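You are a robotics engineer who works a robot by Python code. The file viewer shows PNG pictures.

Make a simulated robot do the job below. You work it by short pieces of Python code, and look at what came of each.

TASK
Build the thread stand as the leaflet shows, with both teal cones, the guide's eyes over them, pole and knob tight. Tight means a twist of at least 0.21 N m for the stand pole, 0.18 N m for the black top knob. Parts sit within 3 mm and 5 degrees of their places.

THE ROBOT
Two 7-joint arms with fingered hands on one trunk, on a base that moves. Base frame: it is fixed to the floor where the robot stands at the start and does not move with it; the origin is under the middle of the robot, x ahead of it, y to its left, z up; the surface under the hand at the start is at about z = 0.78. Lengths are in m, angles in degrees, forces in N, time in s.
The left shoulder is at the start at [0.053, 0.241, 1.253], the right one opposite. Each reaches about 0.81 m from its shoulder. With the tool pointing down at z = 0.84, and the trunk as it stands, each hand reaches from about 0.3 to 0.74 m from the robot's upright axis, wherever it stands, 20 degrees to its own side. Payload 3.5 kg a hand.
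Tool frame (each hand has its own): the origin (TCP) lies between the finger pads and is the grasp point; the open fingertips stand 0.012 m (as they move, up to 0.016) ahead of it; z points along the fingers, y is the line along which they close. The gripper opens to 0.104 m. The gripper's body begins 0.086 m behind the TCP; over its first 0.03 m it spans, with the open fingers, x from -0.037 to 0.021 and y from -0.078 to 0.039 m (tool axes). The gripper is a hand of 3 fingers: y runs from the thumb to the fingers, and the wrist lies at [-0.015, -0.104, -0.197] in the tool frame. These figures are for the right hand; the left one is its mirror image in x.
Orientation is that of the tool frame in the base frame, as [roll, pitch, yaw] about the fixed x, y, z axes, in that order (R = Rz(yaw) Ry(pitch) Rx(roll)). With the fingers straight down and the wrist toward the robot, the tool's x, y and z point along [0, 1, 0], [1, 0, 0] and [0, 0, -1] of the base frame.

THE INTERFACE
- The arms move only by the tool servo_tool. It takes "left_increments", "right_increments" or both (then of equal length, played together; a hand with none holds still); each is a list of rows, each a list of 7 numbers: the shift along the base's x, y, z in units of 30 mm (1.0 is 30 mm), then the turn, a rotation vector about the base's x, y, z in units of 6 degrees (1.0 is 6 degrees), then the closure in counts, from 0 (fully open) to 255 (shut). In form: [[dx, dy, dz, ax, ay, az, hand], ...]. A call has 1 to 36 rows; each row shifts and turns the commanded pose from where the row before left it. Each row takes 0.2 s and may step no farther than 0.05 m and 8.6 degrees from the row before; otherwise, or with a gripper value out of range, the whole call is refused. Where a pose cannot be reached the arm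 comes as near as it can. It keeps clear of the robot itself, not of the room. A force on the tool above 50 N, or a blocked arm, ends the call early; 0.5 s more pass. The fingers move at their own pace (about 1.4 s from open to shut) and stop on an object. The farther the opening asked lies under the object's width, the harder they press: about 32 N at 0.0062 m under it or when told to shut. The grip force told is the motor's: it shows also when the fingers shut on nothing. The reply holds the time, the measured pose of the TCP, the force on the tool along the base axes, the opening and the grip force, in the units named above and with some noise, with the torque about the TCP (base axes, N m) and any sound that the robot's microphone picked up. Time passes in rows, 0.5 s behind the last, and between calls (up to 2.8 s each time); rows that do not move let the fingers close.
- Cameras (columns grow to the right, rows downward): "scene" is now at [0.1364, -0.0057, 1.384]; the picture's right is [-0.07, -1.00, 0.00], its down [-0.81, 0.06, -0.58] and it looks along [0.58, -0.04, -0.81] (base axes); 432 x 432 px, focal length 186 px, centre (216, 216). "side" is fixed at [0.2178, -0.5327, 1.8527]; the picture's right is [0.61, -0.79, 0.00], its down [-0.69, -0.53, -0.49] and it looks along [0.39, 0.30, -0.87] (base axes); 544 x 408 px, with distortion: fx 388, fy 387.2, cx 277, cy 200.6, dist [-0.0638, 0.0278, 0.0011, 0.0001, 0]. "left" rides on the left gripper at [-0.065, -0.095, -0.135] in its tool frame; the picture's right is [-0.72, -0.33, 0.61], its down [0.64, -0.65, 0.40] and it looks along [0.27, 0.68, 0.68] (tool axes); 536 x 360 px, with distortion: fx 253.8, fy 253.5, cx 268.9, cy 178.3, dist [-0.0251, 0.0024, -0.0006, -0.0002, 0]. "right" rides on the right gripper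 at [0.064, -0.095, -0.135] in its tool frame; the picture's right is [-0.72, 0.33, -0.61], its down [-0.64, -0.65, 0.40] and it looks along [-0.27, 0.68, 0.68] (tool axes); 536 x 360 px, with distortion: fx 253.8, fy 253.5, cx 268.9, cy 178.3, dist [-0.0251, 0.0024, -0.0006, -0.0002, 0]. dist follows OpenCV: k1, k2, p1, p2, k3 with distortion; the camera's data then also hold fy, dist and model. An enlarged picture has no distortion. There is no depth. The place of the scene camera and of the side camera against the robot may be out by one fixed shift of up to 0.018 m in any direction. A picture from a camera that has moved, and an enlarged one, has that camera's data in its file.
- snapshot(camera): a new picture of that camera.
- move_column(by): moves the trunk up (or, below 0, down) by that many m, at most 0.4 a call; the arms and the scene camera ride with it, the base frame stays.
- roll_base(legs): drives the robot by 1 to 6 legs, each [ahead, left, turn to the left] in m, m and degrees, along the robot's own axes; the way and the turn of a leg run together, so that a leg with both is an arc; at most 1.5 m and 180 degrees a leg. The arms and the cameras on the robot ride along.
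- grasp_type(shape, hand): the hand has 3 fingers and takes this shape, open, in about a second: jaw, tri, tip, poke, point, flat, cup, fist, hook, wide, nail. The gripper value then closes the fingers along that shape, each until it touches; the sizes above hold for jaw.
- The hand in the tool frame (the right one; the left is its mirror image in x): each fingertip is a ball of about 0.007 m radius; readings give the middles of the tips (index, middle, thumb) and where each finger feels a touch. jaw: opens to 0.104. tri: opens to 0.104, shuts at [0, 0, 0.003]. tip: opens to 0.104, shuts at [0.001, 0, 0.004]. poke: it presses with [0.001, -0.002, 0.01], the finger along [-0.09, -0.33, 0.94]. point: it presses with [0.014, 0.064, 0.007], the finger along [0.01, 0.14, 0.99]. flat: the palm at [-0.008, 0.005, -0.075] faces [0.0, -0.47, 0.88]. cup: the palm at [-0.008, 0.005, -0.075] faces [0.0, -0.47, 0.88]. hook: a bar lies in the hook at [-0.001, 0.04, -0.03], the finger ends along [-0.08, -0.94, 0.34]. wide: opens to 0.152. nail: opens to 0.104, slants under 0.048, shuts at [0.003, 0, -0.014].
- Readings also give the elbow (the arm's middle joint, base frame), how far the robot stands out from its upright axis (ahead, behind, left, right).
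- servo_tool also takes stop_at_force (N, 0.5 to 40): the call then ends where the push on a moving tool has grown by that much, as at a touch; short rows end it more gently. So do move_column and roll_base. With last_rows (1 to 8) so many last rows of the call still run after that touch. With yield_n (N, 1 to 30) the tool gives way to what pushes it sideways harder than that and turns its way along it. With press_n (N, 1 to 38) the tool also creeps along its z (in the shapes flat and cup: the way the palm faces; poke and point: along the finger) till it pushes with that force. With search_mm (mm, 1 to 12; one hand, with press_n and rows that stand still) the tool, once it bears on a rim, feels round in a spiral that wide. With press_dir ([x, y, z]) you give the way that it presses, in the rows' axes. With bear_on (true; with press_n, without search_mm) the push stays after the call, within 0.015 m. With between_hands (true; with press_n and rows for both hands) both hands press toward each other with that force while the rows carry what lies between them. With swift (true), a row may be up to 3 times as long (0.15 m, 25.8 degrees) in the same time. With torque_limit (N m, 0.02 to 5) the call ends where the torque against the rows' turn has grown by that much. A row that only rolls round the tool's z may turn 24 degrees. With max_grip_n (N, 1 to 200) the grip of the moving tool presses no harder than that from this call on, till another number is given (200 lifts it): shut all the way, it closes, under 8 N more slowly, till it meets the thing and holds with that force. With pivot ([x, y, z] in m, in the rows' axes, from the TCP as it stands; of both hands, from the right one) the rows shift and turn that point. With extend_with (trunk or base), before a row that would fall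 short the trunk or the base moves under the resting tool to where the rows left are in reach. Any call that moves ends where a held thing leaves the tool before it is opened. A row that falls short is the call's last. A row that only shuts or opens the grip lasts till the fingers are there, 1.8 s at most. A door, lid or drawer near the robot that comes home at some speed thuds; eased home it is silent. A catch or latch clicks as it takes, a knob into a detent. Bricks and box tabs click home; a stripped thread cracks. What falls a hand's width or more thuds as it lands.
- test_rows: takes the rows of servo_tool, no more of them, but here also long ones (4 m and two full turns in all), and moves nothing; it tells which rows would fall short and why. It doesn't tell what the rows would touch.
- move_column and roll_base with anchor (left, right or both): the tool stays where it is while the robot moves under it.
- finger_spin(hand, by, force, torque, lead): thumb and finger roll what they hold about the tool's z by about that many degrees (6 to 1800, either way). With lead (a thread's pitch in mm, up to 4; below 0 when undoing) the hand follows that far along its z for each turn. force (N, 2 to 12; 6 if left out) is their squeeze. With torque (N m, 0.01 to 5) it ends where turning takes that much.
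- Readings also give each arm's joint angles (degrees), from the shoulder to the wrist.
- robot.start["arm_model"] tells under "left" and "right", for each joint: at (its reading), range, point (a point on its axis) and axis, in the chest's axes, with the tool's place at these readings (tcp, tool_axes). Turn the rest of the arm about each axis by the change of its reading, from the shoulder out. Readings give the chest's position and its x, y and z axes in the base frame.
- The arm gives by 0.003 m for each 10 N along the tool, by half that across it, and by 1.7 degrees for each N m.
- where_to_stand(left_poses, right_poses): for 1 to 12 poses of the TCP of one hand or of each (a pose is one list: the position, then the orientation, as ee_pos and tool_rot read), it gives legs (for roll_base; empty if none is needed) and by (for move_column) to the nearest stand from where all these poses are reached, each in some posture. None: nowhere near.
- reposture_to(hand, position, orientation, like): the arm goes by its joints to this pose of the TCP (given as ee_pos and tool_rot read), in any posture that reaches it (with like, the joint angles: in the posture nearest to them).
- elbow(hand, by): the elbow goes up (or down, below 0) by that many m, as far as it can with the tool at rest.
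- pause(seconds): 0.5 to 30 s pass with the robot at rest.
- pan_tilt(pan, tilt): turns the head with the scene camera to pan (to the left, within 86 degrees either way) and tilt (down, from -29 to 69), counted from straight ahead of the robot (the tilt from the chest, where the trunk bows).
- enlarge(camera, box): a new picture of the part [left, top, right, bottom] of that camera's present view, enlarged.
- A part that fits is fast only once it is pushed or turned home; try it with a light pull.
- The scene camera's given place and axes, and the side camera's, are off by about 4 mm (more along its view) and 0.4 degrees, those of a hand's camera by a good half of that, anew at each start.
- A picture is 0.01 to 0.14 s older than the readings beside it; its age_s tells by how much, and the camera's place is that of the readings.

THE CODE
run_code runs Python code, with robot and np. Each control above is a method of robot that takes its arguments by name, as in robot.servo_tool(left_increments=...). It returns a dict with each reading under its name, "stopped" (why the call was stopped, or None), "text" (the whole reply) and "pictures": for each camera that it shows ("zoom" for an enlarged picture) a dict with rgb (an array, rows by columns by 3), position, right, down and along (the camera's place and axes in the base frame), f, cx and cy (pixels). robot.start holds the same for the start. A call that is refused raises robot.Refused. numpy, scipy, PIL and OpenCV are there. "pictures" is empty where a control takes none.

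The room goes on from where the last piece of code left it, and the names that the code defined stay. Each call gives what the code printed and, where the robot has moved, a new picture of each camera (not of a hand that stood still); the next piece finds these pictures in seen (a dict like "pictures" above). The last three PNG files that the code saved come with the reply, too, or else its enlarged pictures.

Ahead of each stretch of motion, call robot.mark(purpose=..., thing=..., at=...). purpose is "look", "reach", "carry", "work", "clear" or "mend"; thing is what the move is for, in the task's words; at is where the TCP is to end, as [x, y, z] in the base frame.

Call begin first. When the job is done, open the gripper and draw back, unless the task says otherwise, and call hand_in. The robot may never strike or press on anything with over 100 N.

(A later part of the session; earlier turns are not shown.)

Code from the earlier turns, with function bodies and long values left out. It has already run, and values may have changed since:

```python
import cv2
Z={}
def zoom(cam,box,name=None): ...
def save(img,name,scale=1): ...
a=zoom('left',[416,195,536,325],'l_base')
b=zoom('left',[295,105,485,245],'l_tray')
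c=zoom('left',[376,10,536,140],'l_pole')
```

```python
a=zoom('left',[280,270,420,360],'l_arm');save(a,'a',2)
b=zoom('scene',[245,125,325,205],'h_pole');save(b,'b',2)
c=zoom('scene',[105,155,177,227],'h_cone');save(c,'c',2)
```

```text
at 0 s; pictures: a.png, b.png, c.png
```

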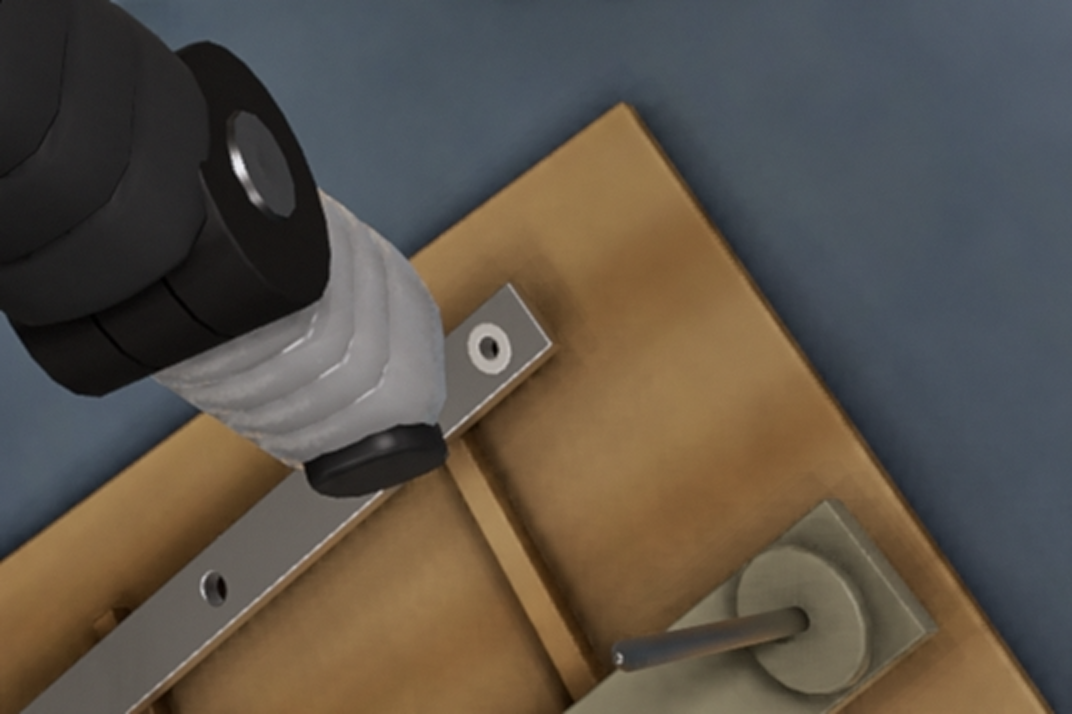

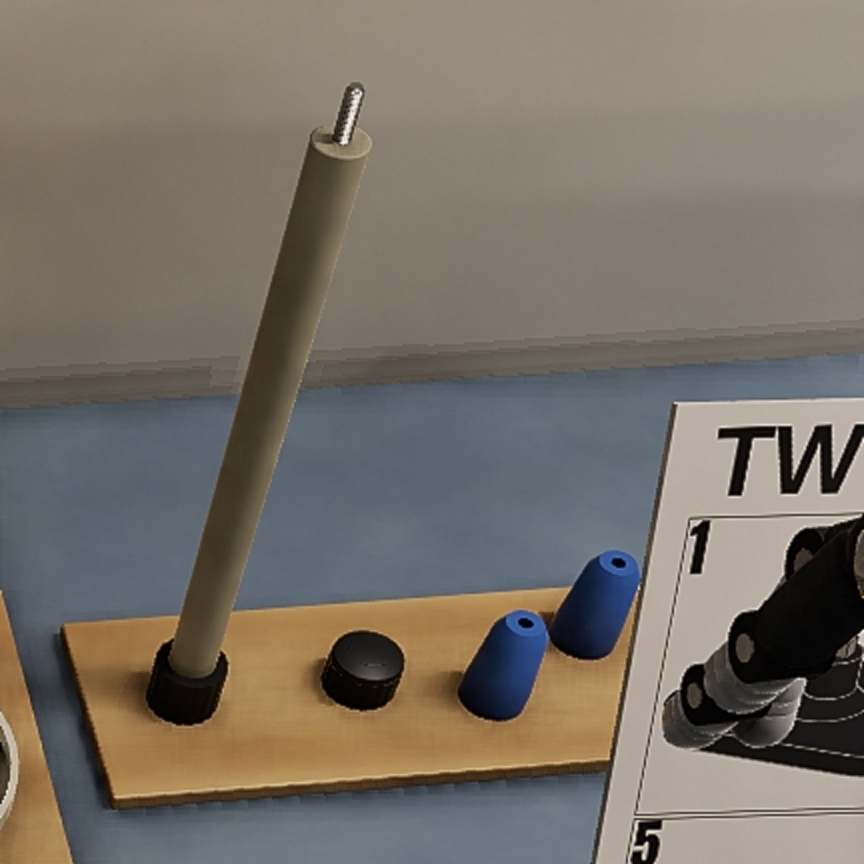

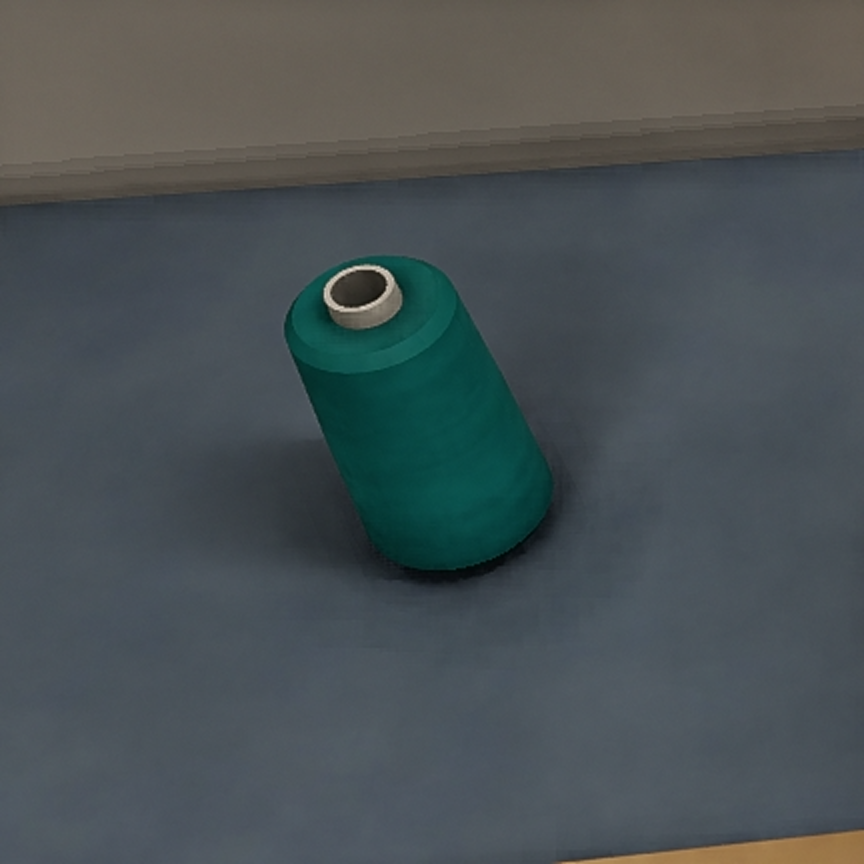

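```python
a=zoom('side',[128,95,218,163],'s_coneL');save(a,'a',2)
b=zoom('side',[350,250,440,318],'s_coneR');save(b,'b',2)
c=zoom('side',[165,212,265,287],'s_base');save(c,'c',2)
```

```text
at 0 s; pictures: a.png, b.png, c.png
```

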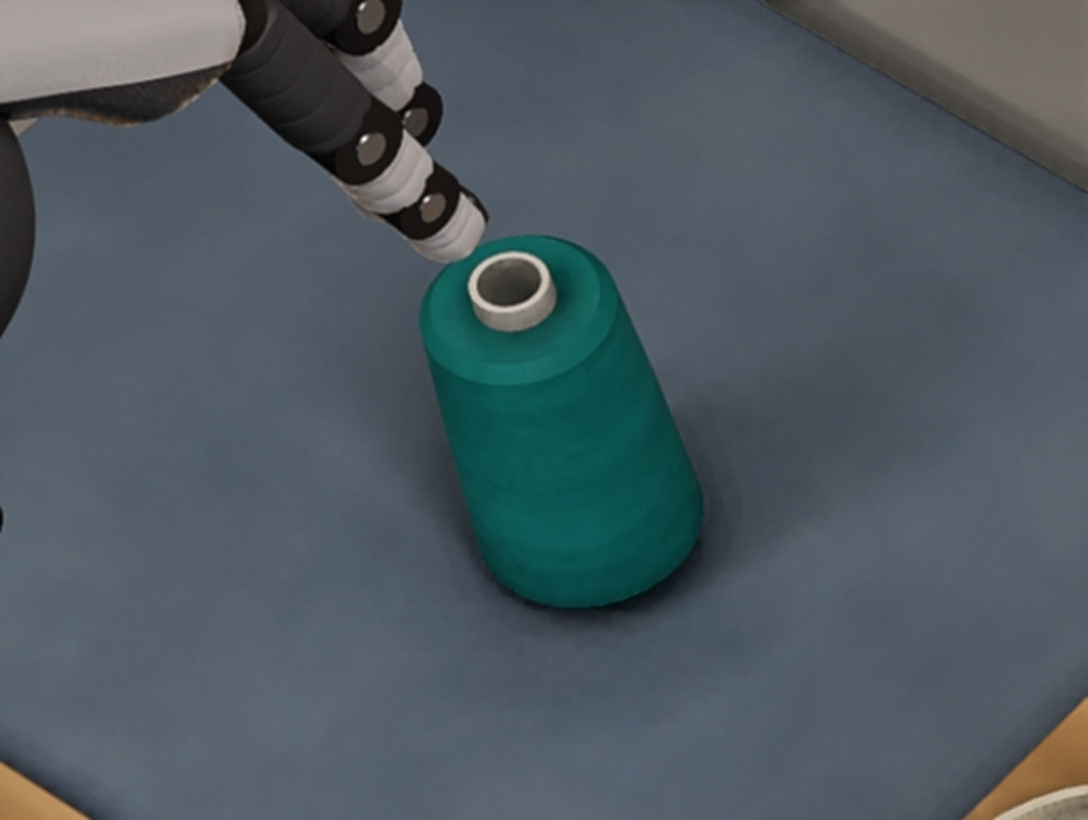

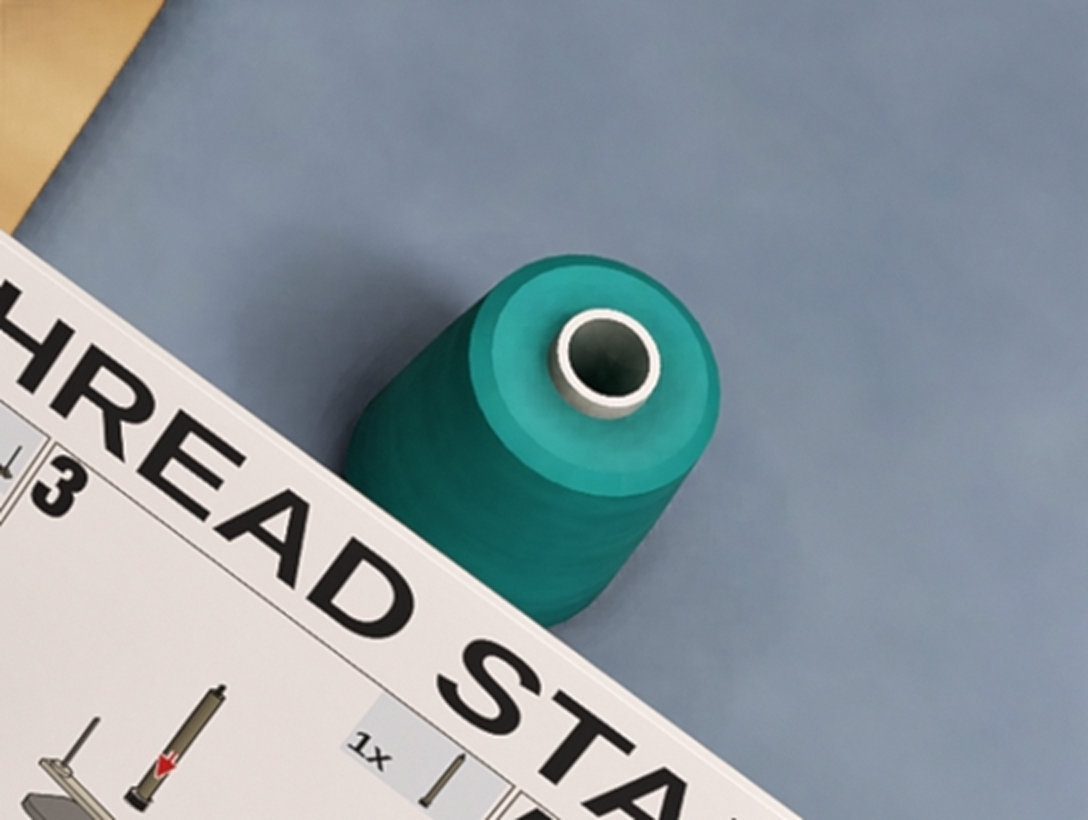

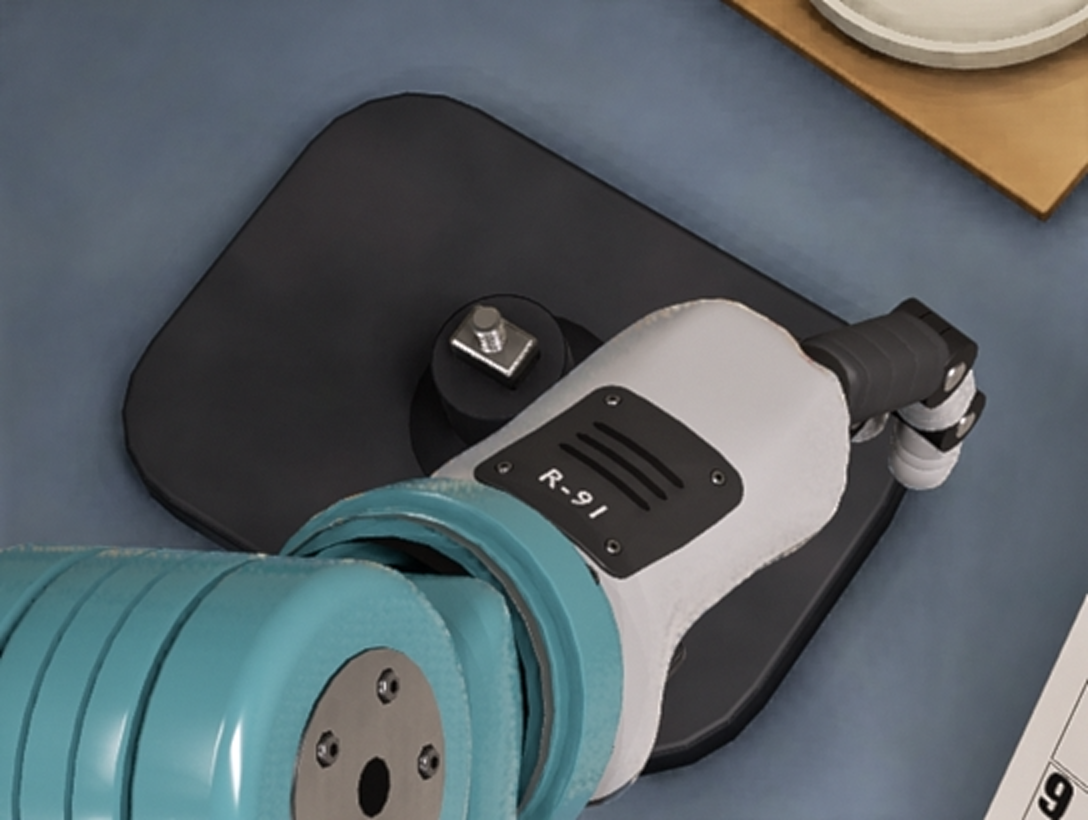

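```python
from scipy.spatial.transform import Rotation as Rot
from scipy.optimize import least_squares
np.set_printoptions(precision=4,suppress=True,linewidth=150)
camof={'s':'side','h':'scene','r':'right','l':'left'}
OBS={
'trayL':{'s_tray':(280,396),'h_tray':(233.5,472.5),'r_tray':(310,202.5),'l_tray':(364,546.5)},
'trayR':{'s_tray':(539.5,596),'h_tray':(587,467.5),'r_tray':(638,513.5),'l_tray':(662,348)},
'feltL':{'s_tray':(477.5,189),'h_tray':(219.5,255.5),'r_tray':(541,112),'l_tray':(214.5,362)},
'feltR':{'s_tray':(753.5,359),'h_tray':(543.5,235.5),'r_tray':(819.5,374),'l_tray':(447.5,163.5),'r_pole':(166.5,153),'s_pole':(152.5,54),'l_pole':(128,696)},
'b1FR':{'s_tray':(988,357),'h_tray':(674,155),'r_tray':(980,451),'l_tray':(491,11),'l_pole':(174,535),'r_pole':(321,226),'s_pole':(425,52)},
'b1FL':{'s_tray':(448,34),'h_tray':(63,193),'l_tray':(71,381)},
'b1NL':{'s_tray':(31,446),'h_tray':(51,654),'l_base':(8,352)},
'b1NR':{'h_tray':(789,601),'l_tray':(969,343),'r_base':(987,258),'s_base':(1043,214),'h_base':(573,48),'r_pole':(42,527)},
'stud':{'h_base':(451,287),'r_base':(544,240),'l_base':(867,272),'s_base':(486,318)},
'poletop':{'s_pole':(340,40),'h_pole':(356,88),'r_pole':(720,48),'l_pole':(488,52),'s_tray':(915,348)},
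'poleshoulder':{'s_pole':(337,77),'h_pole':(341,142),'r_pole':(681,90),'l_pole':(497,108)},
'plug1':{'s_pole':(607,659),'h_pole':(526,623),'l_pole':(939,301)},
'plug2':{'s_pole':(789,673),'h_pole':(619,562.5),'l_pole':(987,164)},
'knob':{'s_pole':(481,577),'h_pole':(366,656),'l_pole':(764,447),'r_pole':(416,569)},
'gC':{'s_arm':(581,227),'h_arm':(400,281),'l_arm':(214,588)},
'gR':{'s_arm':(806,348),'h_arm':(631,241),'l_arm':(489,348)},
'gL':{'s_arm':(363.5,112),'h_arm':(159,325)},
'spRtop':{'s_arm':(608,379),'h_arm':(641,246),'l_arm':(619,658)},
'spLtop':{'s_arm':(114,110),'h_arm':(35,354)},
'spRbot':{'s_arm':(710,546),'h_arm':(700,379),'l_arm':(800,619)},
'spLbot':{'s_arm':(250,291),'h_arm':(188,475)},
'ahFL':{'s_arm':(474,401),'h_arm':(433,423)},
'ahFR':{'s_arm':(519,426),'h_arm':(483,415)},
'ahNR':{'s_arm':(494,456),'h_arm':(482,445)},
'ahNL':{'s_arm':(448,431),'h_arm':(431,454)},
'armFR':{'s_arm':(789,551),'h_arm':(749,350),'l_arm':(828,501)},
'armNR':{'s_arm':(738,616),'h_arm':(754,408),'l_arm':(934,630)},
'armNL':{'s_arm':(191,314),'h_arm':(144,525)},
'gFR':{'s_arm':(854,349),'h_arm':(664,222),'l_arm':(510,283)},
'gNR':{'s_arm':(825,386),'h_arm':(665,251),'l_arm':(552,344)},
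'coneL':{'h_cone':(359,287),'s_coneL':(510,280)},
'b2FR':{'s_arm':(1014,397),'h_arm':(774,190),'l_arm':(624,102),'l_base':(67,465)},
'b2NR':{'s_arm':(628,809),'h_arm':(779,586)},
'b2NL':{'s_arm':(31,382),'h_arm':(30,682)},
'b2FL':{'s_arm':(432,22),'h_arm':(147,257)},
'b3NL':{'s_pole':(114,528),'h_pole':(113,800),'l_tray':(905,219),'r_pole':(158,489)},
'b3FL':{'h_pole':(62,625),'l_pole':(409,631),'r_pole':(254,372),'l_tray':(714,101)},
'leafTL':{'s_pole':(186,523),'h_pole':(674,403)},
'keyFL':{'h_base':(407,300),'r_base':(518,229),'l_base':(812,291),'s_base':(478,304)},
'keyNL':{'h_base':(415,339),'r_base':(481,261),'l_base':(858,325),'s_base':(450,342)},
'keyNR':{'h_base':(484,327),'r_base':(557,307),'l_base':(919,278),'s_base':(508,375)},
'keyFR':{'r_base':(591,276),'l_base':(872,244),'s_base':(537,338)},
}
def camR(p):
    M=np.array([p['right'],p['down'],p['along']],float).T
    u,s,vt=np.linalg.svd(M);return u@vt
def projp(p,X,dp=np.zeros(3),dr=np.zeros(3)):
    R=camR(p)@Rot.from_rotvec(dr).as_matrix()
    q=(np.asarray(X)-(p['position']+dp))@R
    return np.stack([p['f']*q[...,0]/q[...,2]+p['cx'],p['f']*q[...,1]/q[...,2]+p['cy']],-1)
def rayp(p,uv,dp=np.zeros(3),dr=np.zeros(3)):
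    R=camR(p)@Rot.from_rotvec(dr).as_matrix()
    d=R@np.array([(uv[0]-p['cx'])/p['f'],(uv[1]-p['cy'])/p['f'],1.0])
    return p['position']+dp,d/np.linalg.norm(d)
def tri(rays):
    A=np.zeros((3,3));b=np.zeros(3)
    for o,d in rays:
        M=np.eye(3)-np.outer(d,d);A+=M;b+=M@o
    return np.linalg.solve(A,b)
names=list(OBS);cams=['side','scene','right','left']
X0=np.array([tri([rayp(Z[k],np.array(v)/2) for k,v in OBS[n].items()]) for n in names])
def res(x,verbose=False):
    C=x[:24].reshape(4,6);sh=x[24:27];X=x[27:].reshape(-1,3);r=[]
    for i,n in enumerate(names):
        for k,v in OBS[n].items():
            j=cams.index(camof[k[0]])
            dp=C[j,:3]+(sh if j<2 else 0)
            e=projp(Z[k],X[i],dp,C[j,3:])-np.array(v)/2
            r+=list(e/0.6)
            if verbose and np.linalg.norm(e)>1.0: print(n,k,e)
    for j in range(4):
        r+=list(C[j,:3]/(0.003 if j<2 else 0.0015));r+=list(C[j,3:]/np.radians(0.3 if j<2 else 0.16))
    r+=list(sh/0.009)
    for grp in (['b1FR','b1FL','b1NL','b1NR','b2FR','b2NR','b2NL','b2FL','b3NL','b3FL'],['trayL','trayR'],['feltL','feltR'],['gC','gR','gL'],['spRtop','spLtop']):
        zz=np.array([X[names.index(g),2] for g in grp]);r+=list((zz-zz.mean())/0.0005)
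    return np.array(r)
sol=least_squares(res,np.r_[np.zeros(27),X0.ravel()],loss='soft_l1')
res(sol.x,True)
C=sol.x[:24].reshape(4,6);print(C[:,:3],np.degrees(C[:,3:]),sol.x[24:27])
P={n:sol.x[27:].reshape(-1,3)[i] for i,n in enumerate(names)}
for n in names: print(n,P[n])
```

```text
b1NR h_base [-0.8471  0.9512]
poleshoulder r_pole [-1.2127  0.1788]
knob h_pole [1.1147 0.2073]
armNR h_arm [ 1.5546 -0.1568]
armNL s_arm [-0.0945 -1.0785]
keyFL l_base [-0.1881 -1.4126]
keyNL h_base [1.0681 0.0125]
[[ 0.0026  0.0018 -0.0024]
 [-0.0033 -0.0036  0.003 ]
 [-0.0011 -0.0008 -0.001 ]
 [ 0.0013  0.0011  0.0009]] [[-0.0296  0.3816 -0.0067]
 [ 0.0944  0.0944  0.1938]
 [-0.0824 -0.1242  0.0158]
 [-0.3133 -0.1587  0.1794]] [-0.0025 -0.012   0.0024]
trayL [0.6579 0.0174 0.8024]
trayR [ 0.6499 -0.1292  0.8025]
feltL [0.792  0.0219 0.8008]
feltR [ 0.7949 -0.1274  0.8009]
b1FR [ 0.8655 -0.2001  0.7852]
b1FL [0.8599 0.0977 0.7848]
b1NL [0.5826 0.0924 0.785 ]
b1NR [ 0.5876 -0.205   0.785 ]
stud [ 0.4509 -0.1333  0.8588]
poletop [ 0.6914 -0.2654  1.0533]
poleshoulder [ 0.6916 -0.2655  1.0355]
plug1 [ 0.6839 -0.3935  0.828 ]
plug2 [ 0.7152 -0.4423  0.828 ]
knob [ 0.6944 -0.3402  0.803 ]
gC [0.4834 0.2606 0.8057]
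gR [0.4977 0.1572 0.8056]
gL [0.4687 0.3644 0.8055]
spRtop [0.4187 0.1166 0.9276]
spLtop [0.3896 0.3241 0.9275]
spRbot [0.4184 0.1165 0.8173]
spLbot [0.3892 0.3237 0.8184]
ahFL [0.409  0.2305 0.8108]
ahFR [0.4118 0.2104 0.8101]
ahNR [0.3985 0.2091 0.8086]
ahNL [0.3954 0.2294 0.8093]
armFR [0.4352 0.0987 0.8092]
armNR [0.4066 0.0933 0.8101]
armNL [0.3717 0.34   0.8103]
gFR [0.508  0.1436 0.8049]
gNR [0.4913 0.1414 0.8045]
coneL [0.6885 0.2543 0.8894]
b2FR [0.5352 0.0963 0.7849]
b2NR [0.3375 0.0843 0.7847]
b2NL [0.3203 0.383  0.7849]
b2FL [0.5182 0.3945 0.785 ]
b3NL [ 0.6413 -0.2279  0.785 ]
b3FL [ 0.739  -0.2249  0.785 ]
leafTL [ 0.5517 -0.3176  1.0425]
keyFL [ 0.4559 -0.1234  0.845 ]
keyNL [ 0.444  -0.1243  0.8438]
keyNR [ 0.446  -0.1432  0.8446]
keyFR [ 0.4579 -0.1422  0.8446]
at 0 s; pictures: none, as the robot has not moved
```

```python
CORR={c:(C[j,:3]+(sol.x[24:27] if j<2 else 0),C[j,3:].copy()) for j,c in enumerate(cams)}
def ray0(k,uv): return rayp(Z[k],np.array(uv)/2,*CORR[camof[k[0]]])
def onz(k,uv,z):
    o,d=ray0(k,uv);return o+d*(z-o[2])/d[2]
def proj0(k,X): return 2*projp(Z[k],X,*CORR[camof[k[0]]])
def circfit(obs,c0,r0,z0,fixz=None,fixc=False):
    # obs: list of (picture, uv) on one horizontal circle
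    def f(x):
        z=x[3] if fixz is None else fixz
        c=np.array(c0[:2]) if fixc else x[:2]
        return [np.linalg.norm(onz(k,uv,z)[:2]-c)-x[2] for k,uv in obs]
    s=least_squares(f,[c0[0],c0[1],r0,z0],x_scale=0.001)
    return s.x,np.abs(s.fun).max()
# tray L outer top rim
print('trayL',circfit([('s_tray',u) for u in [(139,395),(280,272),(417,385),(270,505)]]+[('h_tray',u) for u in [(92,470),(234,360),(373,462),(232,571)]]+[('r_tray',u) for u in [(101,110),(190,47),(493,258),(390,325)]]+[('l_tray',u) for u in [(238,552),(370,422),(496,545),(362,671)]],P['trayL'],0.05,0.81))
print('trayR',circfit([('s_tray',u) for u in [(395,590),(540,465),(684,592),(540,716)]]+[('h_tray',u) for u in [(448,460),(585,356),(729,462),(590,566)]]+[('r_tray',u) for u in [(475,460),(565,373),(789,555),(695,634)]]+[('l_tray',u) for u in [(510,360),(685,217),(832,335),(655,473)]],P['trayR'],0.05,0.81))
print('trayR bottom',circfit([('s_tray',(540,727)),('h_tray',(590,581)),('r_tray',(685,649)),('l_tray',(660,481))],P['trayR'],0.05,0.8,fixc=True))
print('feltL',circfit([('s_tray',u) for u in [(377,190),(480,109),(578,188),(475,271)]]+[('h_tray',u) for u in [(123,260),(222,192),(315,254),(218,323)]]+[('r_tray',u) for u in [(426,58),(465,24),(645,160),(597,196)]],P['feltL'],0.04,0.8))
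print('feltR',circfit([('s_tray',u) for u in [(651,358),(755,274),(857,360),(754,446)]]+[('h_tray',u) for u in [(448,236),(542,173),(638,237),(545,301)]]+[('r_tray',u) for u in [(727,330),(768,293),(904,412),(860,452)]],P['feltR'],0.04,0.8))
for k,uv,c in [('h_tray',(218,331),'feltL'),('h_tray',(545,309),'feltR'),('r_tray',(593,206),'feltL')]:
    for z in (0.795,0.796,0.797,0.798): print(k,z,np.linalg.norm(onz(k,uv,z)[:2]-P[c][:2]))
def width(k,uv1,uv2,X):
    o,d1=ray0(k,uv1);o,d2=ray0(k,uv2);return np.linalg.norm(d1-d2)*np.linalg.norm(np.array(X)-o)
print('pole',width('s_pole',(304,74),(370,80),P['poleshoulder']),'collar',width('s_pole',(250,465),(338,468),[0.691,-0.265,0.805]))
print('knob',width('s_pole',(434,590),(526,590),P['knob']))
print('plug base',width('s_pole',(552,705),(636,712),P['plug1']-[0,0,0.04]),'top',width('s_pole',(585,658),(629,660),P['plug1']),'hole',width('s_pole',(598,659),(616,659),P['plug1']))
print('spindle',width('s_arm',(648,455),(660,448),P['spRtop']-[0,0,0.05]))
print('tray hole',width('s_tray',(532,596),(547,596),P['trayR']),'felt hole',width('s_tray',(744,359),(763,359),P['feltR']))
print('stud',width('s_base',(472,318),(501,318),P['stud']),'top stud',width('s_pole',(329,60),(350,62),P['poletop']))
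print('guide hole',width('s_arm',(570,227),(592,227),P['gC']))
print('cone top',width('s_coneL',(421,322),(617,290),P['coneL']),'bottom',width('s_coneL',(478,545),(703,505),P['coneL']-[0,0,0.09]))
print('coneR',onz('s_coneR',(609,357),P['coneL'][2]))
print('boss',circfit([('h_base',u) for u in [(381,335),(440,281),(504,335),(443,388)]]+[('r_base',u) for u in [(442,285),(520,226),(614,295),(532,352)]]+[('l_base',u) for u in [(779,285),(850,227),(955,305),(885,358)]],P['stud'],0.02,0.835))
print('skirt',circfit([('h_base',u) for u in [(330,398),(526,408),(435,487)]]+[('r_base',u) for u in [(372,345),(637,365),(510,454)]]+[('l_base',u) for u in [(726,300),(835,218),(1006,345),(895,424)]],P['stud'],0.03,0.8))
for uv in [(175,247),(550,189),(250,648),(700,572),(85,340),(128,560),(705,268),(775,455)]: print(onz('h_base',uv,0.792))
```

```text
trayL (array([0.6578, 0.0172, 0.0579, 0.8097]), np.float64(0.0005083936013314597))
trayR (array([ 0.6498, -0.1293,  0.0579,  0.8095]), np.float64(0.0006046511274307859))
trayR bottom (array([ 0.6499, -1.1692,  0.0572,  0.7988]), np.float64(0.00021019537614862943))
feltL (array([0.792 , 0.0221, 0.0438, 0.8009]), np.float64(0.0005492526184416521))
feltR (array([ 0.795 , -0.1272,  0.0437,  0.801 ]), np.float64(0.0008147615808834149))
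h_tray 0.795 0.042809202535589536
h_tray 0.796 0.04384675936808114
h_tray 0.797 0.04488459301979711
h_tray 0.798 0.0459226847227421
h_tray 0.795 0.04249380163763946
h_tray 0.796 0.04355172455078859
h_tray 0.797 0.04460977126168138
h_tray 0.798 0.04566793316578239
r_tray 0.795 0.042600870612984246
r_tray 0.796 0.04357323594387355
r_tray 0.797 0.044567787694256684
r_tray 0.798 0.04558307366779705
pole 0.018521172571742683 collar 0.02963922759906495
knob 0.030332978415607118
plug base 0.02748999707527295 top 0.013935022859670517 hole 0.005698325326103621
spindle 0.0043692507673233115
tray hole 0.006024815413500862 felt hole 0.008018997121870595
stud 0.00735873278326564 top stud 0.00580499511947266
guide hole 0.007542247467748808
cone top 0.05350785562833931 bottom 0.06550732490902977
coneR [ 0.6646 -0.61    0.8894]
boss (array([ 0.4508, -0.1335,  0.0178,  0.8342]), np.float64(0.0004577654923030097))
skirt (array([ 0.4508, -0.1335,  0.0296,  0.7955]), np.float64(0.0002473040072695533))
[ 0.5128 -0.0621  0.792 ]
[ 0.5263 -0.1853  0.792 ]
[ 0.3769 -0.0721  0.792 ]
[ 0.3906 -0.2044  0.792 ]
[ 0.4808 -0.0315  0.792 ]
[ 0.4063 -0.0396  0.792 ]
[ 0.4929 -0.2288  0.792 ]
[ 0.4263 -0.235   0.792 ]
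at 0 s; pictures: none, as the robot has not moved
```

```python
a=zoom('side',[0,190,290,408],'s_robot');save(a,'a',2)
b=zoom('scene',[262,130,432,300],'h_leaf');save(b,'b',2)
c=zoom('side',[235,200,505,408],'s_leaf');save(c,'c',2)
```

```text
at 0 s; pictures: a.png, b.png, c.png
```

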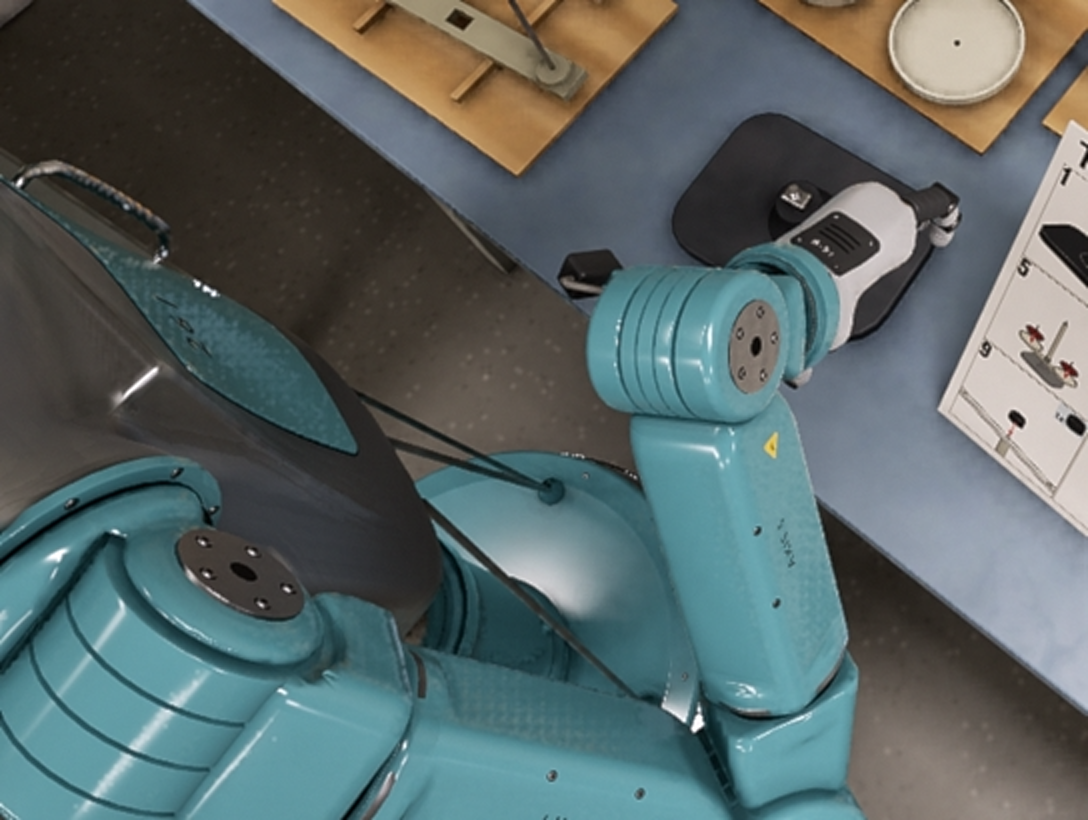

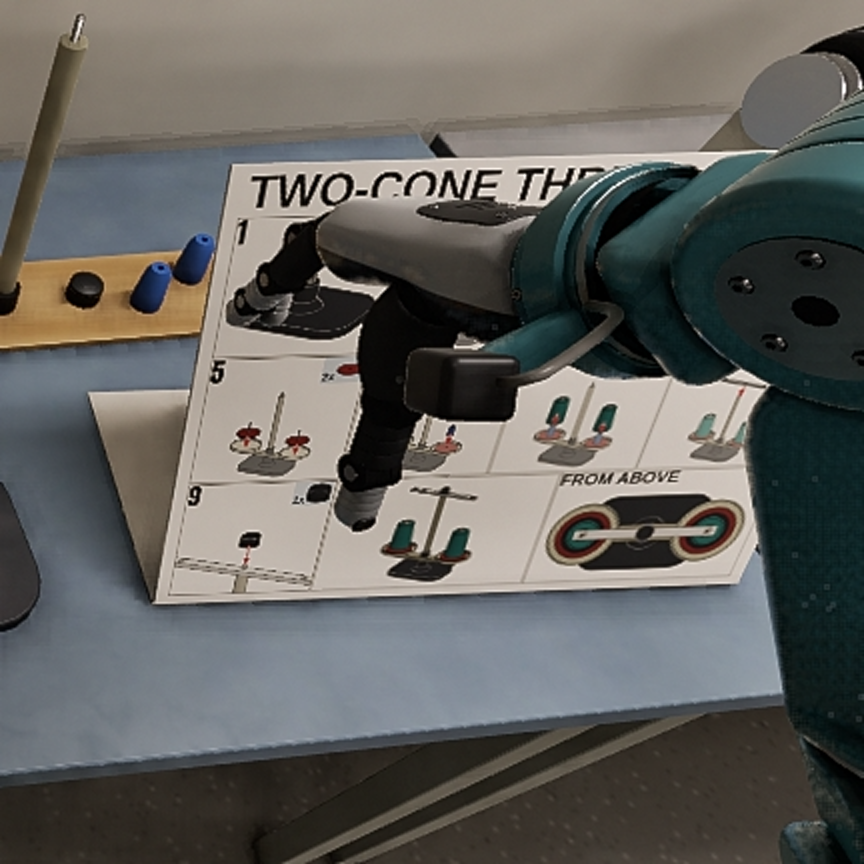

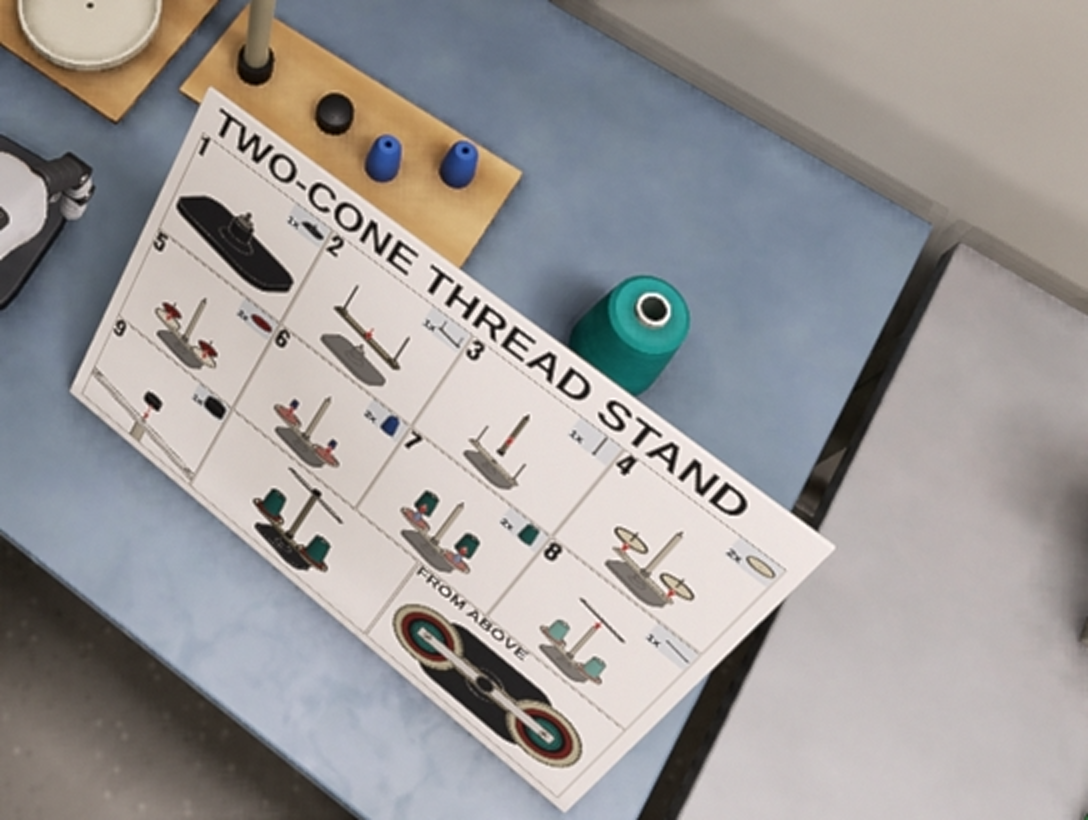

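```python
a=zoom('scene',[30,230,330,430],'h_under');save(a,'a',2)
b=zoom('side',[70,60,190,160],'s_lhand');save(b,'b',2)
c=zoom('scene',[295,150,395,250],'h_rhand');save(c,'c',2)
```

```text
at 0 s; pictures: a.png, b.png, c.png
```

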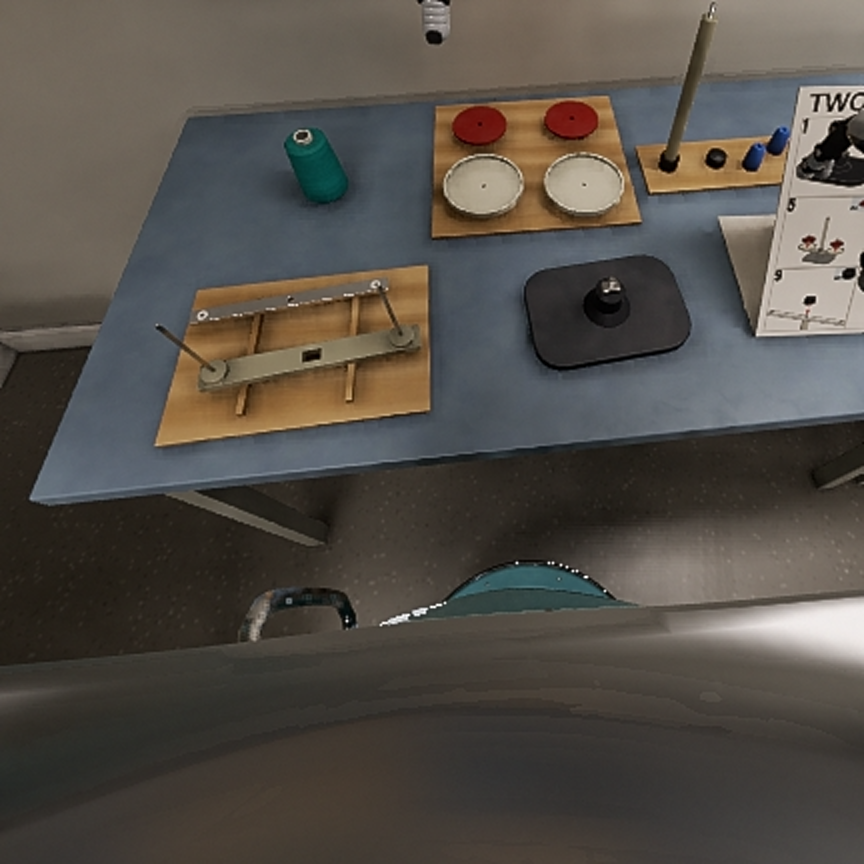

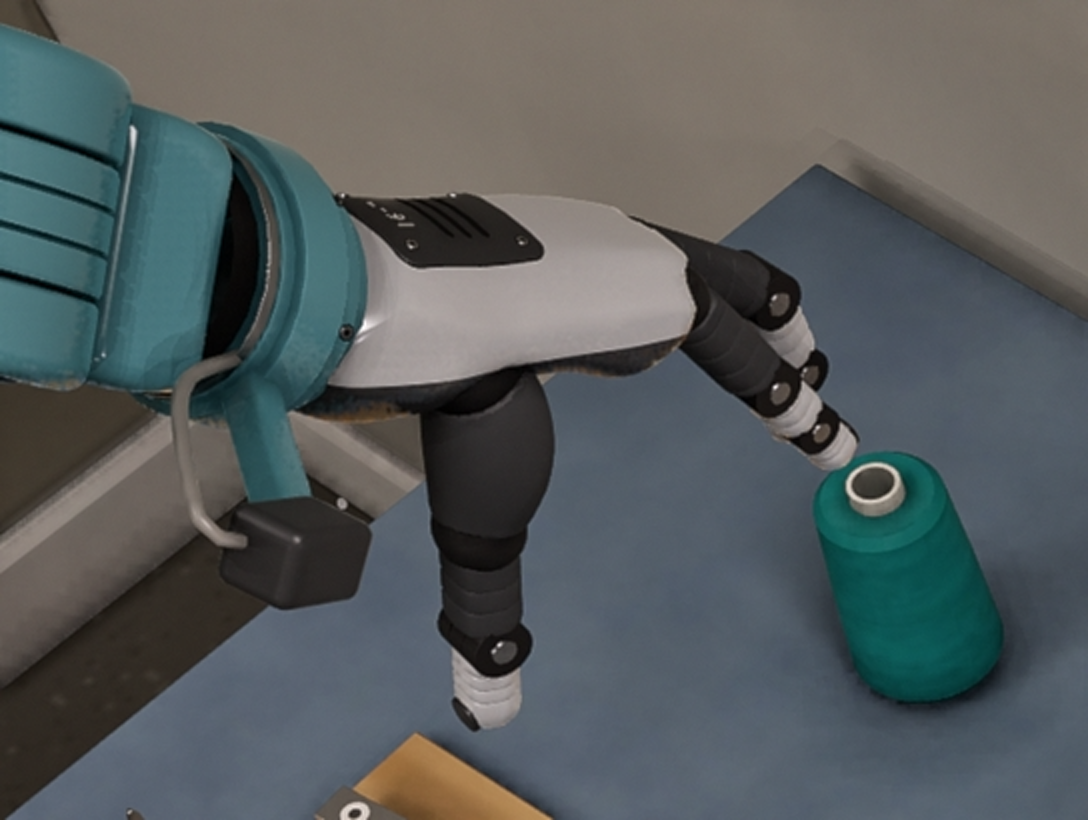

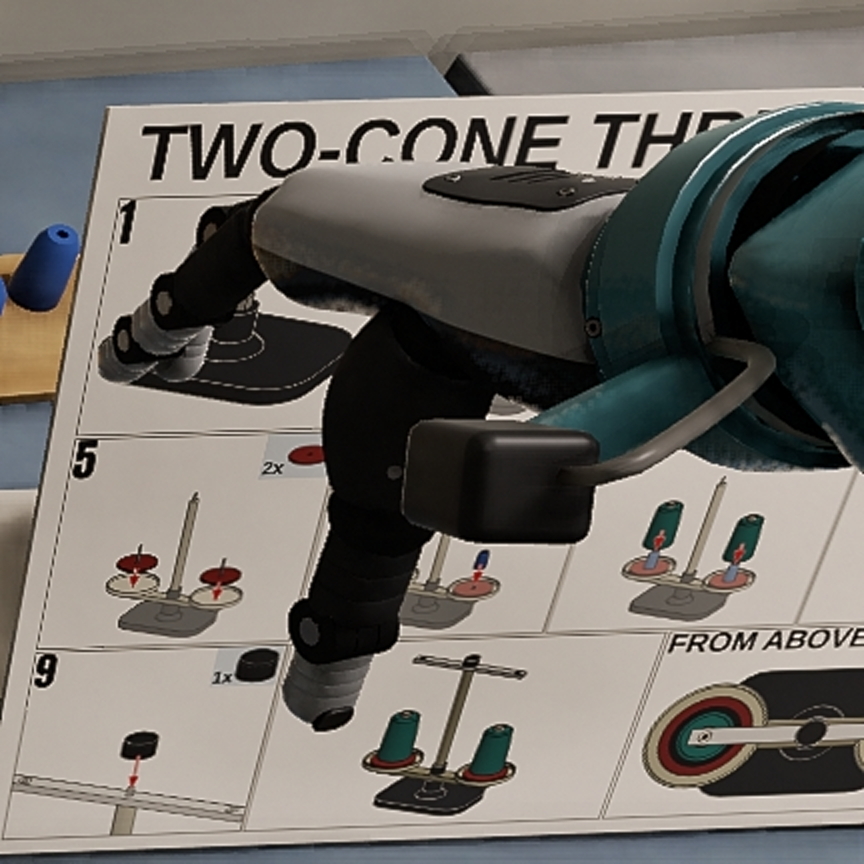

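```python
def tr(*obs): return tri([ray0(k,uv) for k,uv in obs])
print('leaf TL',tr(('s_leaf',(210,88)),('h_leaf',(232,165))))
print('leaf BL',tr(('s_leaf',(70,391)),('h_leaf',(154,603))))
print('leaf BR',tr(('s_leaf',(566,811)),('h_leaf',(738,583))))
print('leaf TR',onz('s_leaf',(835,546),1.0425))
print('leaf back foot',onz('h_leaf',(89,393),0.783))
print('table',onz('h_under',(30,498),0.78),onz('h_under',(860,414),0.78),onz('h_under',(188,118),0.78),onz('s_leaf',(931,225),0.78),onz('s_leaf',(640,815),0.78))
print('legs',onz('h_under',(318,545),0.0),onz('h_under',(822,488),0.0))
print('robot base front',onz('h_under',(530,560),0.3),onz('h_under',(530,560),0.2))
print('hook',tr(('h_under',(300,595)),('s_robot',(100,185))))
for nm,p in [('arm',[0.404,0.22,0.805]),('base',[0.451,-0.133,0.84]),('trayL',[0.658,0.017,0.805]),('trayR',[0.65,-0.129,0.805]),('feltL',[0.792,0.022,0.80]),('feltR',[0.795,-0.127,0.8]),('pole',[0.691,-0.265,1.02]),('plug2',[0.715,-0.442,0.81]),('coneR',[0.665,-0.61,0.86]),('coneL',[0.688,0.254,0.86]),('knobtop',[0.451,-0.133,1.11])]:
    for h in ('left','right'):
        try:
            r=robot.where_to_stand(**{h+'_poses':[p+[180,0,90]]})
            print(nm,h,r['text'] if r else None)
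        except robot.Refused as e: print(nm,h,e)
```

```text
leaf TL [ 0.551  -0.3181  1.0425]
leaf BL [ 0.4009 -0.3128  0.785 ]
leaf BR [ 0.3871 -0.7317  0.7843]
leaf TR [ 0.5377 -0.736   1.0425]
leaf back foot [ 0.5905 -0.3191  0.783 ]
table [0.2768 0.4985 0.78  ] [ 0.2998 -0.4039  0.78  ] [0.8667 0.5141 0.78  ] [ 0.9046 -0.755   0.78  ] [ 0.4145 -0.771   0.78  ]
legs [0.3154 0.4628 0.    ] [ 0.35   -0.7269  0.    ]
robot base front [ 0.2253 -0.0175  0.3   ] [ 0.234  -0.0172  0.2   ]
hook [0.1502 0.084  1.1018]
arm left legs: []
by: 0.0
arm right legs: [[0.0, 0.075, 0.0]]
by: -0.1
base left legs: []
by: -0.1
base right legs: []
by: 0.0
trayL left legs: []
by: -0.3
trayL right legs: [[0.075, 0.075, 0.0]]
by: -0.1
trayR left legs: [[0.075, -0.075, 0.0]]
by: -0.2
trayR right legs: []
by: -0.2
feltL left legs: [[0.075, 0.0, 0.0], [0.0, 0.0, -15.0]]
by: -0.2
feltL right legs: [[0.075, 0.075, 0.0], [0.0, 0.0, 15.0]]
by: -0.2
feltR left legs: [[0.225, -0.15, 0.0]]
by: -0.1
feltR right legs: [[0.075, 0.0, 0.0], [0.0, 0.0, 15.0]]
by: -0.2
pole left legs: [[0.15, -0.225, 0.0]]
by: 0.0
pole right legs: [[0.075, 0.0, 0.0]]
by: 0.0
plug2 left legs: [[0.225, -0.375, 0.0]]
by: -0.1
plug2 right legs: [[0.15, 0.0, 0.0]]
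by: -0.1
coneR left legs: [[0.15, -0.525, 0.0]]
by: -0.1
coneR right legs: [[0.15, -0.075, 0.0]]
by: -0.1
coneL left legs: []
by: -0.2
coneL right legs: [[0.15, 0.15, 0.0], [0.0, 0.0, 15.0]]
by: -0.1
knobtop left legs: []
by: 0.0
knobtop right legs: []
by: 0.0
at 0 s; pictures: scene, side
```

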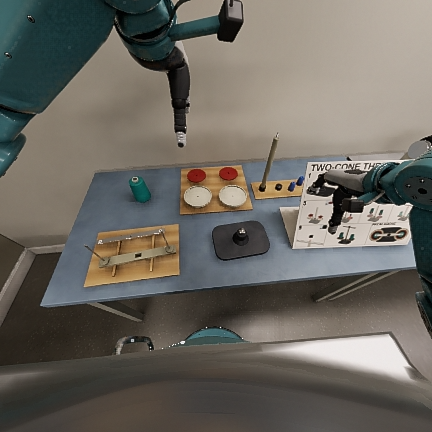

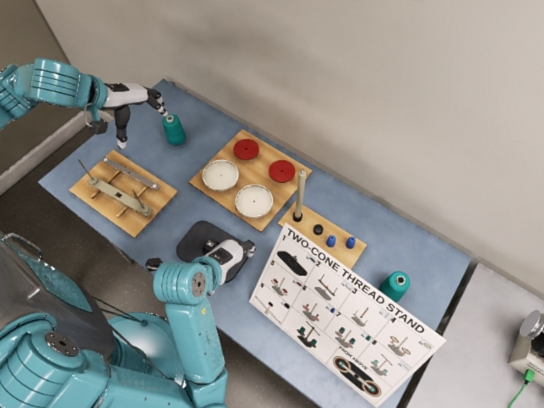

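```python
AM=robot.start['arm_model']
S=dict(robot.start)
def rodr(a,t):
    K=np.array([[0,-a[2],a[1]],[a[2],0,-a[0]],[-a[1],a[0],0]]);return np.eye(3)+np.sin(t)*K+(1-np.cos(t))*K@K
MD={}
for h in AM:
    m=AM[h];ax=np.array(m['axis']);ax/=np.linalg.norm(ax,axis=1)[:,None]
    T=np.array(m['tool_axes']).T;u,s,vt=np.linalg.svd(T)
    MD[h]=dict(at=np.array(m['at']),rng=np.array(m['range']),pt=np.array(m['point']),ax=ax,tcp=np.array(m['tcp']),T=u@vt)
def chest(s=None):
    s=s or S
    return np.array(s['chest position']),np.array(s['chest axes']).T
def fk(h,q,ch):
    m=MD[h];R=np.eye(3);t=np.zeros(3);pts=[];axs=[]
    for i in range(7):
        pts.append(R@m['pt'][i]+t);axs.append(R@m['ax'][i])
        Ri=rodr(m['ax'][i],np.radians(q[i]-m['at'][i]))
        t=t+R@(m['pt'][i]-Ri@m['pt'][i]);R=R@Ri
    cp,cR=ch
    return cR@(R@m['tcp']+t)+cp,cR@R@m['T'],np.array(pts)@cR.T+cp,np.array(axs)@cR.T
def rpy2R(e): return Rot.from_euler('xyz',e,degrees=True).as_matrix()
def R2rpy(R): return Rot.from_matrix(R).as_euler('xyz',degrees=True)
for h in MD:
    p,R,pts,axs=fk(h,S[h+'_joint angles'],chest())
    print(h,p,R2rpy(R),S[h+'_ee_pos'],pts[3],S[h+'_elbow'],R.T@(pts[5]-p),R.T@axs[6])
def hand_caps(h,gap=0.104):
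    sx=1 if h=='right' else -1
    g=gap/2+0.007
    W=np.array([-0.015,-0.104,-0.197]);a=np.array([0,0.6,0.8])
    L=[('wrist',W,W+0.03*a,0.047),('flange',W+0.04*a,W+0.065*a,0.043),
       ('backI',[0.002,-0.045,-0.125],[0.006,0.026,-0.074],0.017),('backM',[-0.022,-0.045,-0.125],[-0.014,0.026,-0.074],0.016),
       ('idx1',[0.01,0.03,-0.068],[0.008,0.035+g*0.45,-0.032],0.010),('idx2',[0.008,0.035+g*0.45,-0.032],[0.006,g,0.003],0.008),
       ('mid1',[-0.016,0.03,-0.068],[-0.013,0.035+g*0.45,-0.032],0.010),('mid2',[-0.013,0.035+g*0.45,-0.032],[-0.011,g,0.004],0.008),
       ('th1',[0.003,-0.025,-0.09],[0.002,-0.018-g*0.4,-0.06],0.019),('th2',[0.002,-0.018-g*0.4,-0.06],[0,-g,0.002],0.010),
       ('cam',[0.067,-0.103,-0.143],[0.067,-0.103,-0.143],0.028),('camarm',[0.067,-0.103,-0.143],W+0.05*a,0.015)]
    M=np.array([sx,1,1])
    return [(n,np.array(a_)*M,np.array(b_)*M,r) for n,a_,b_,r in L]
def body_caps(h,q,ch,gap=0.104):
    p,R,pts,axs=fk(h,q,ch)
    L=[('upper',pts[1],pts[3],0.055),('elbow',pts[3],pts[4],0.052),('fore',pts[4],pts[5],0.046)]
    return L+[(n,R@a+p,R@b+p,r) for n,a,b,r in hand_caps(h,gap)]
def draw_caps(k,caps,name):
    img=cv2.resize(Z[k]['rgb'],None,fx=2,fy=2,interpolation=cv2.INTER_CUBIC).copy()
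    for n,a,b,r in caps:
        for t in np.linspace(0,1,4):
            X=a+(b-a)*t;uv=proj0(k,X);d=(X-Z[k]['position'])@Z[k]['along']
            if d>0.05: cv2.circle(img,tuple(int(v) for v in uv),int(2*Z[k]['f']*r/d),(255,255,0),1)
    save(img,name)
draw_caps('s_lhand',body_caps('left',S['left_joint angles'],chest()),'a')
draw_caps('s_robot',body_caps('right',S['right_joint angles'],chest()),'b')
draw_caps('h_rhand',body_caps('right',S['right_joint angles'],chest()),'c')
```

```text
left [0.4803 0.0182 1.2117] [179.9582  -0.0496  90.0432] [0.4798, 0.017, 1.2101] [0.3552 0.2717 1.2644] [0.3544, 0.2698, 1.2627] [ 0.0151 -0.1044 -0.1973] [ 0.     -0.6018 -0.7987]
right [ 0.3848 -0.2896  1.044 ] [-179.8955    0.0018   90.0191] [0.3845, -0.2902, 1.0445] [ 0.1407 -0.4342  1.0366] [0.1424, -0.4317, 1.0373] [-0.0151 -0.1044 -0.1972] [0.     0.6018 0.7987]
at 0 s; pictures: a.png, b.png, c.png
```

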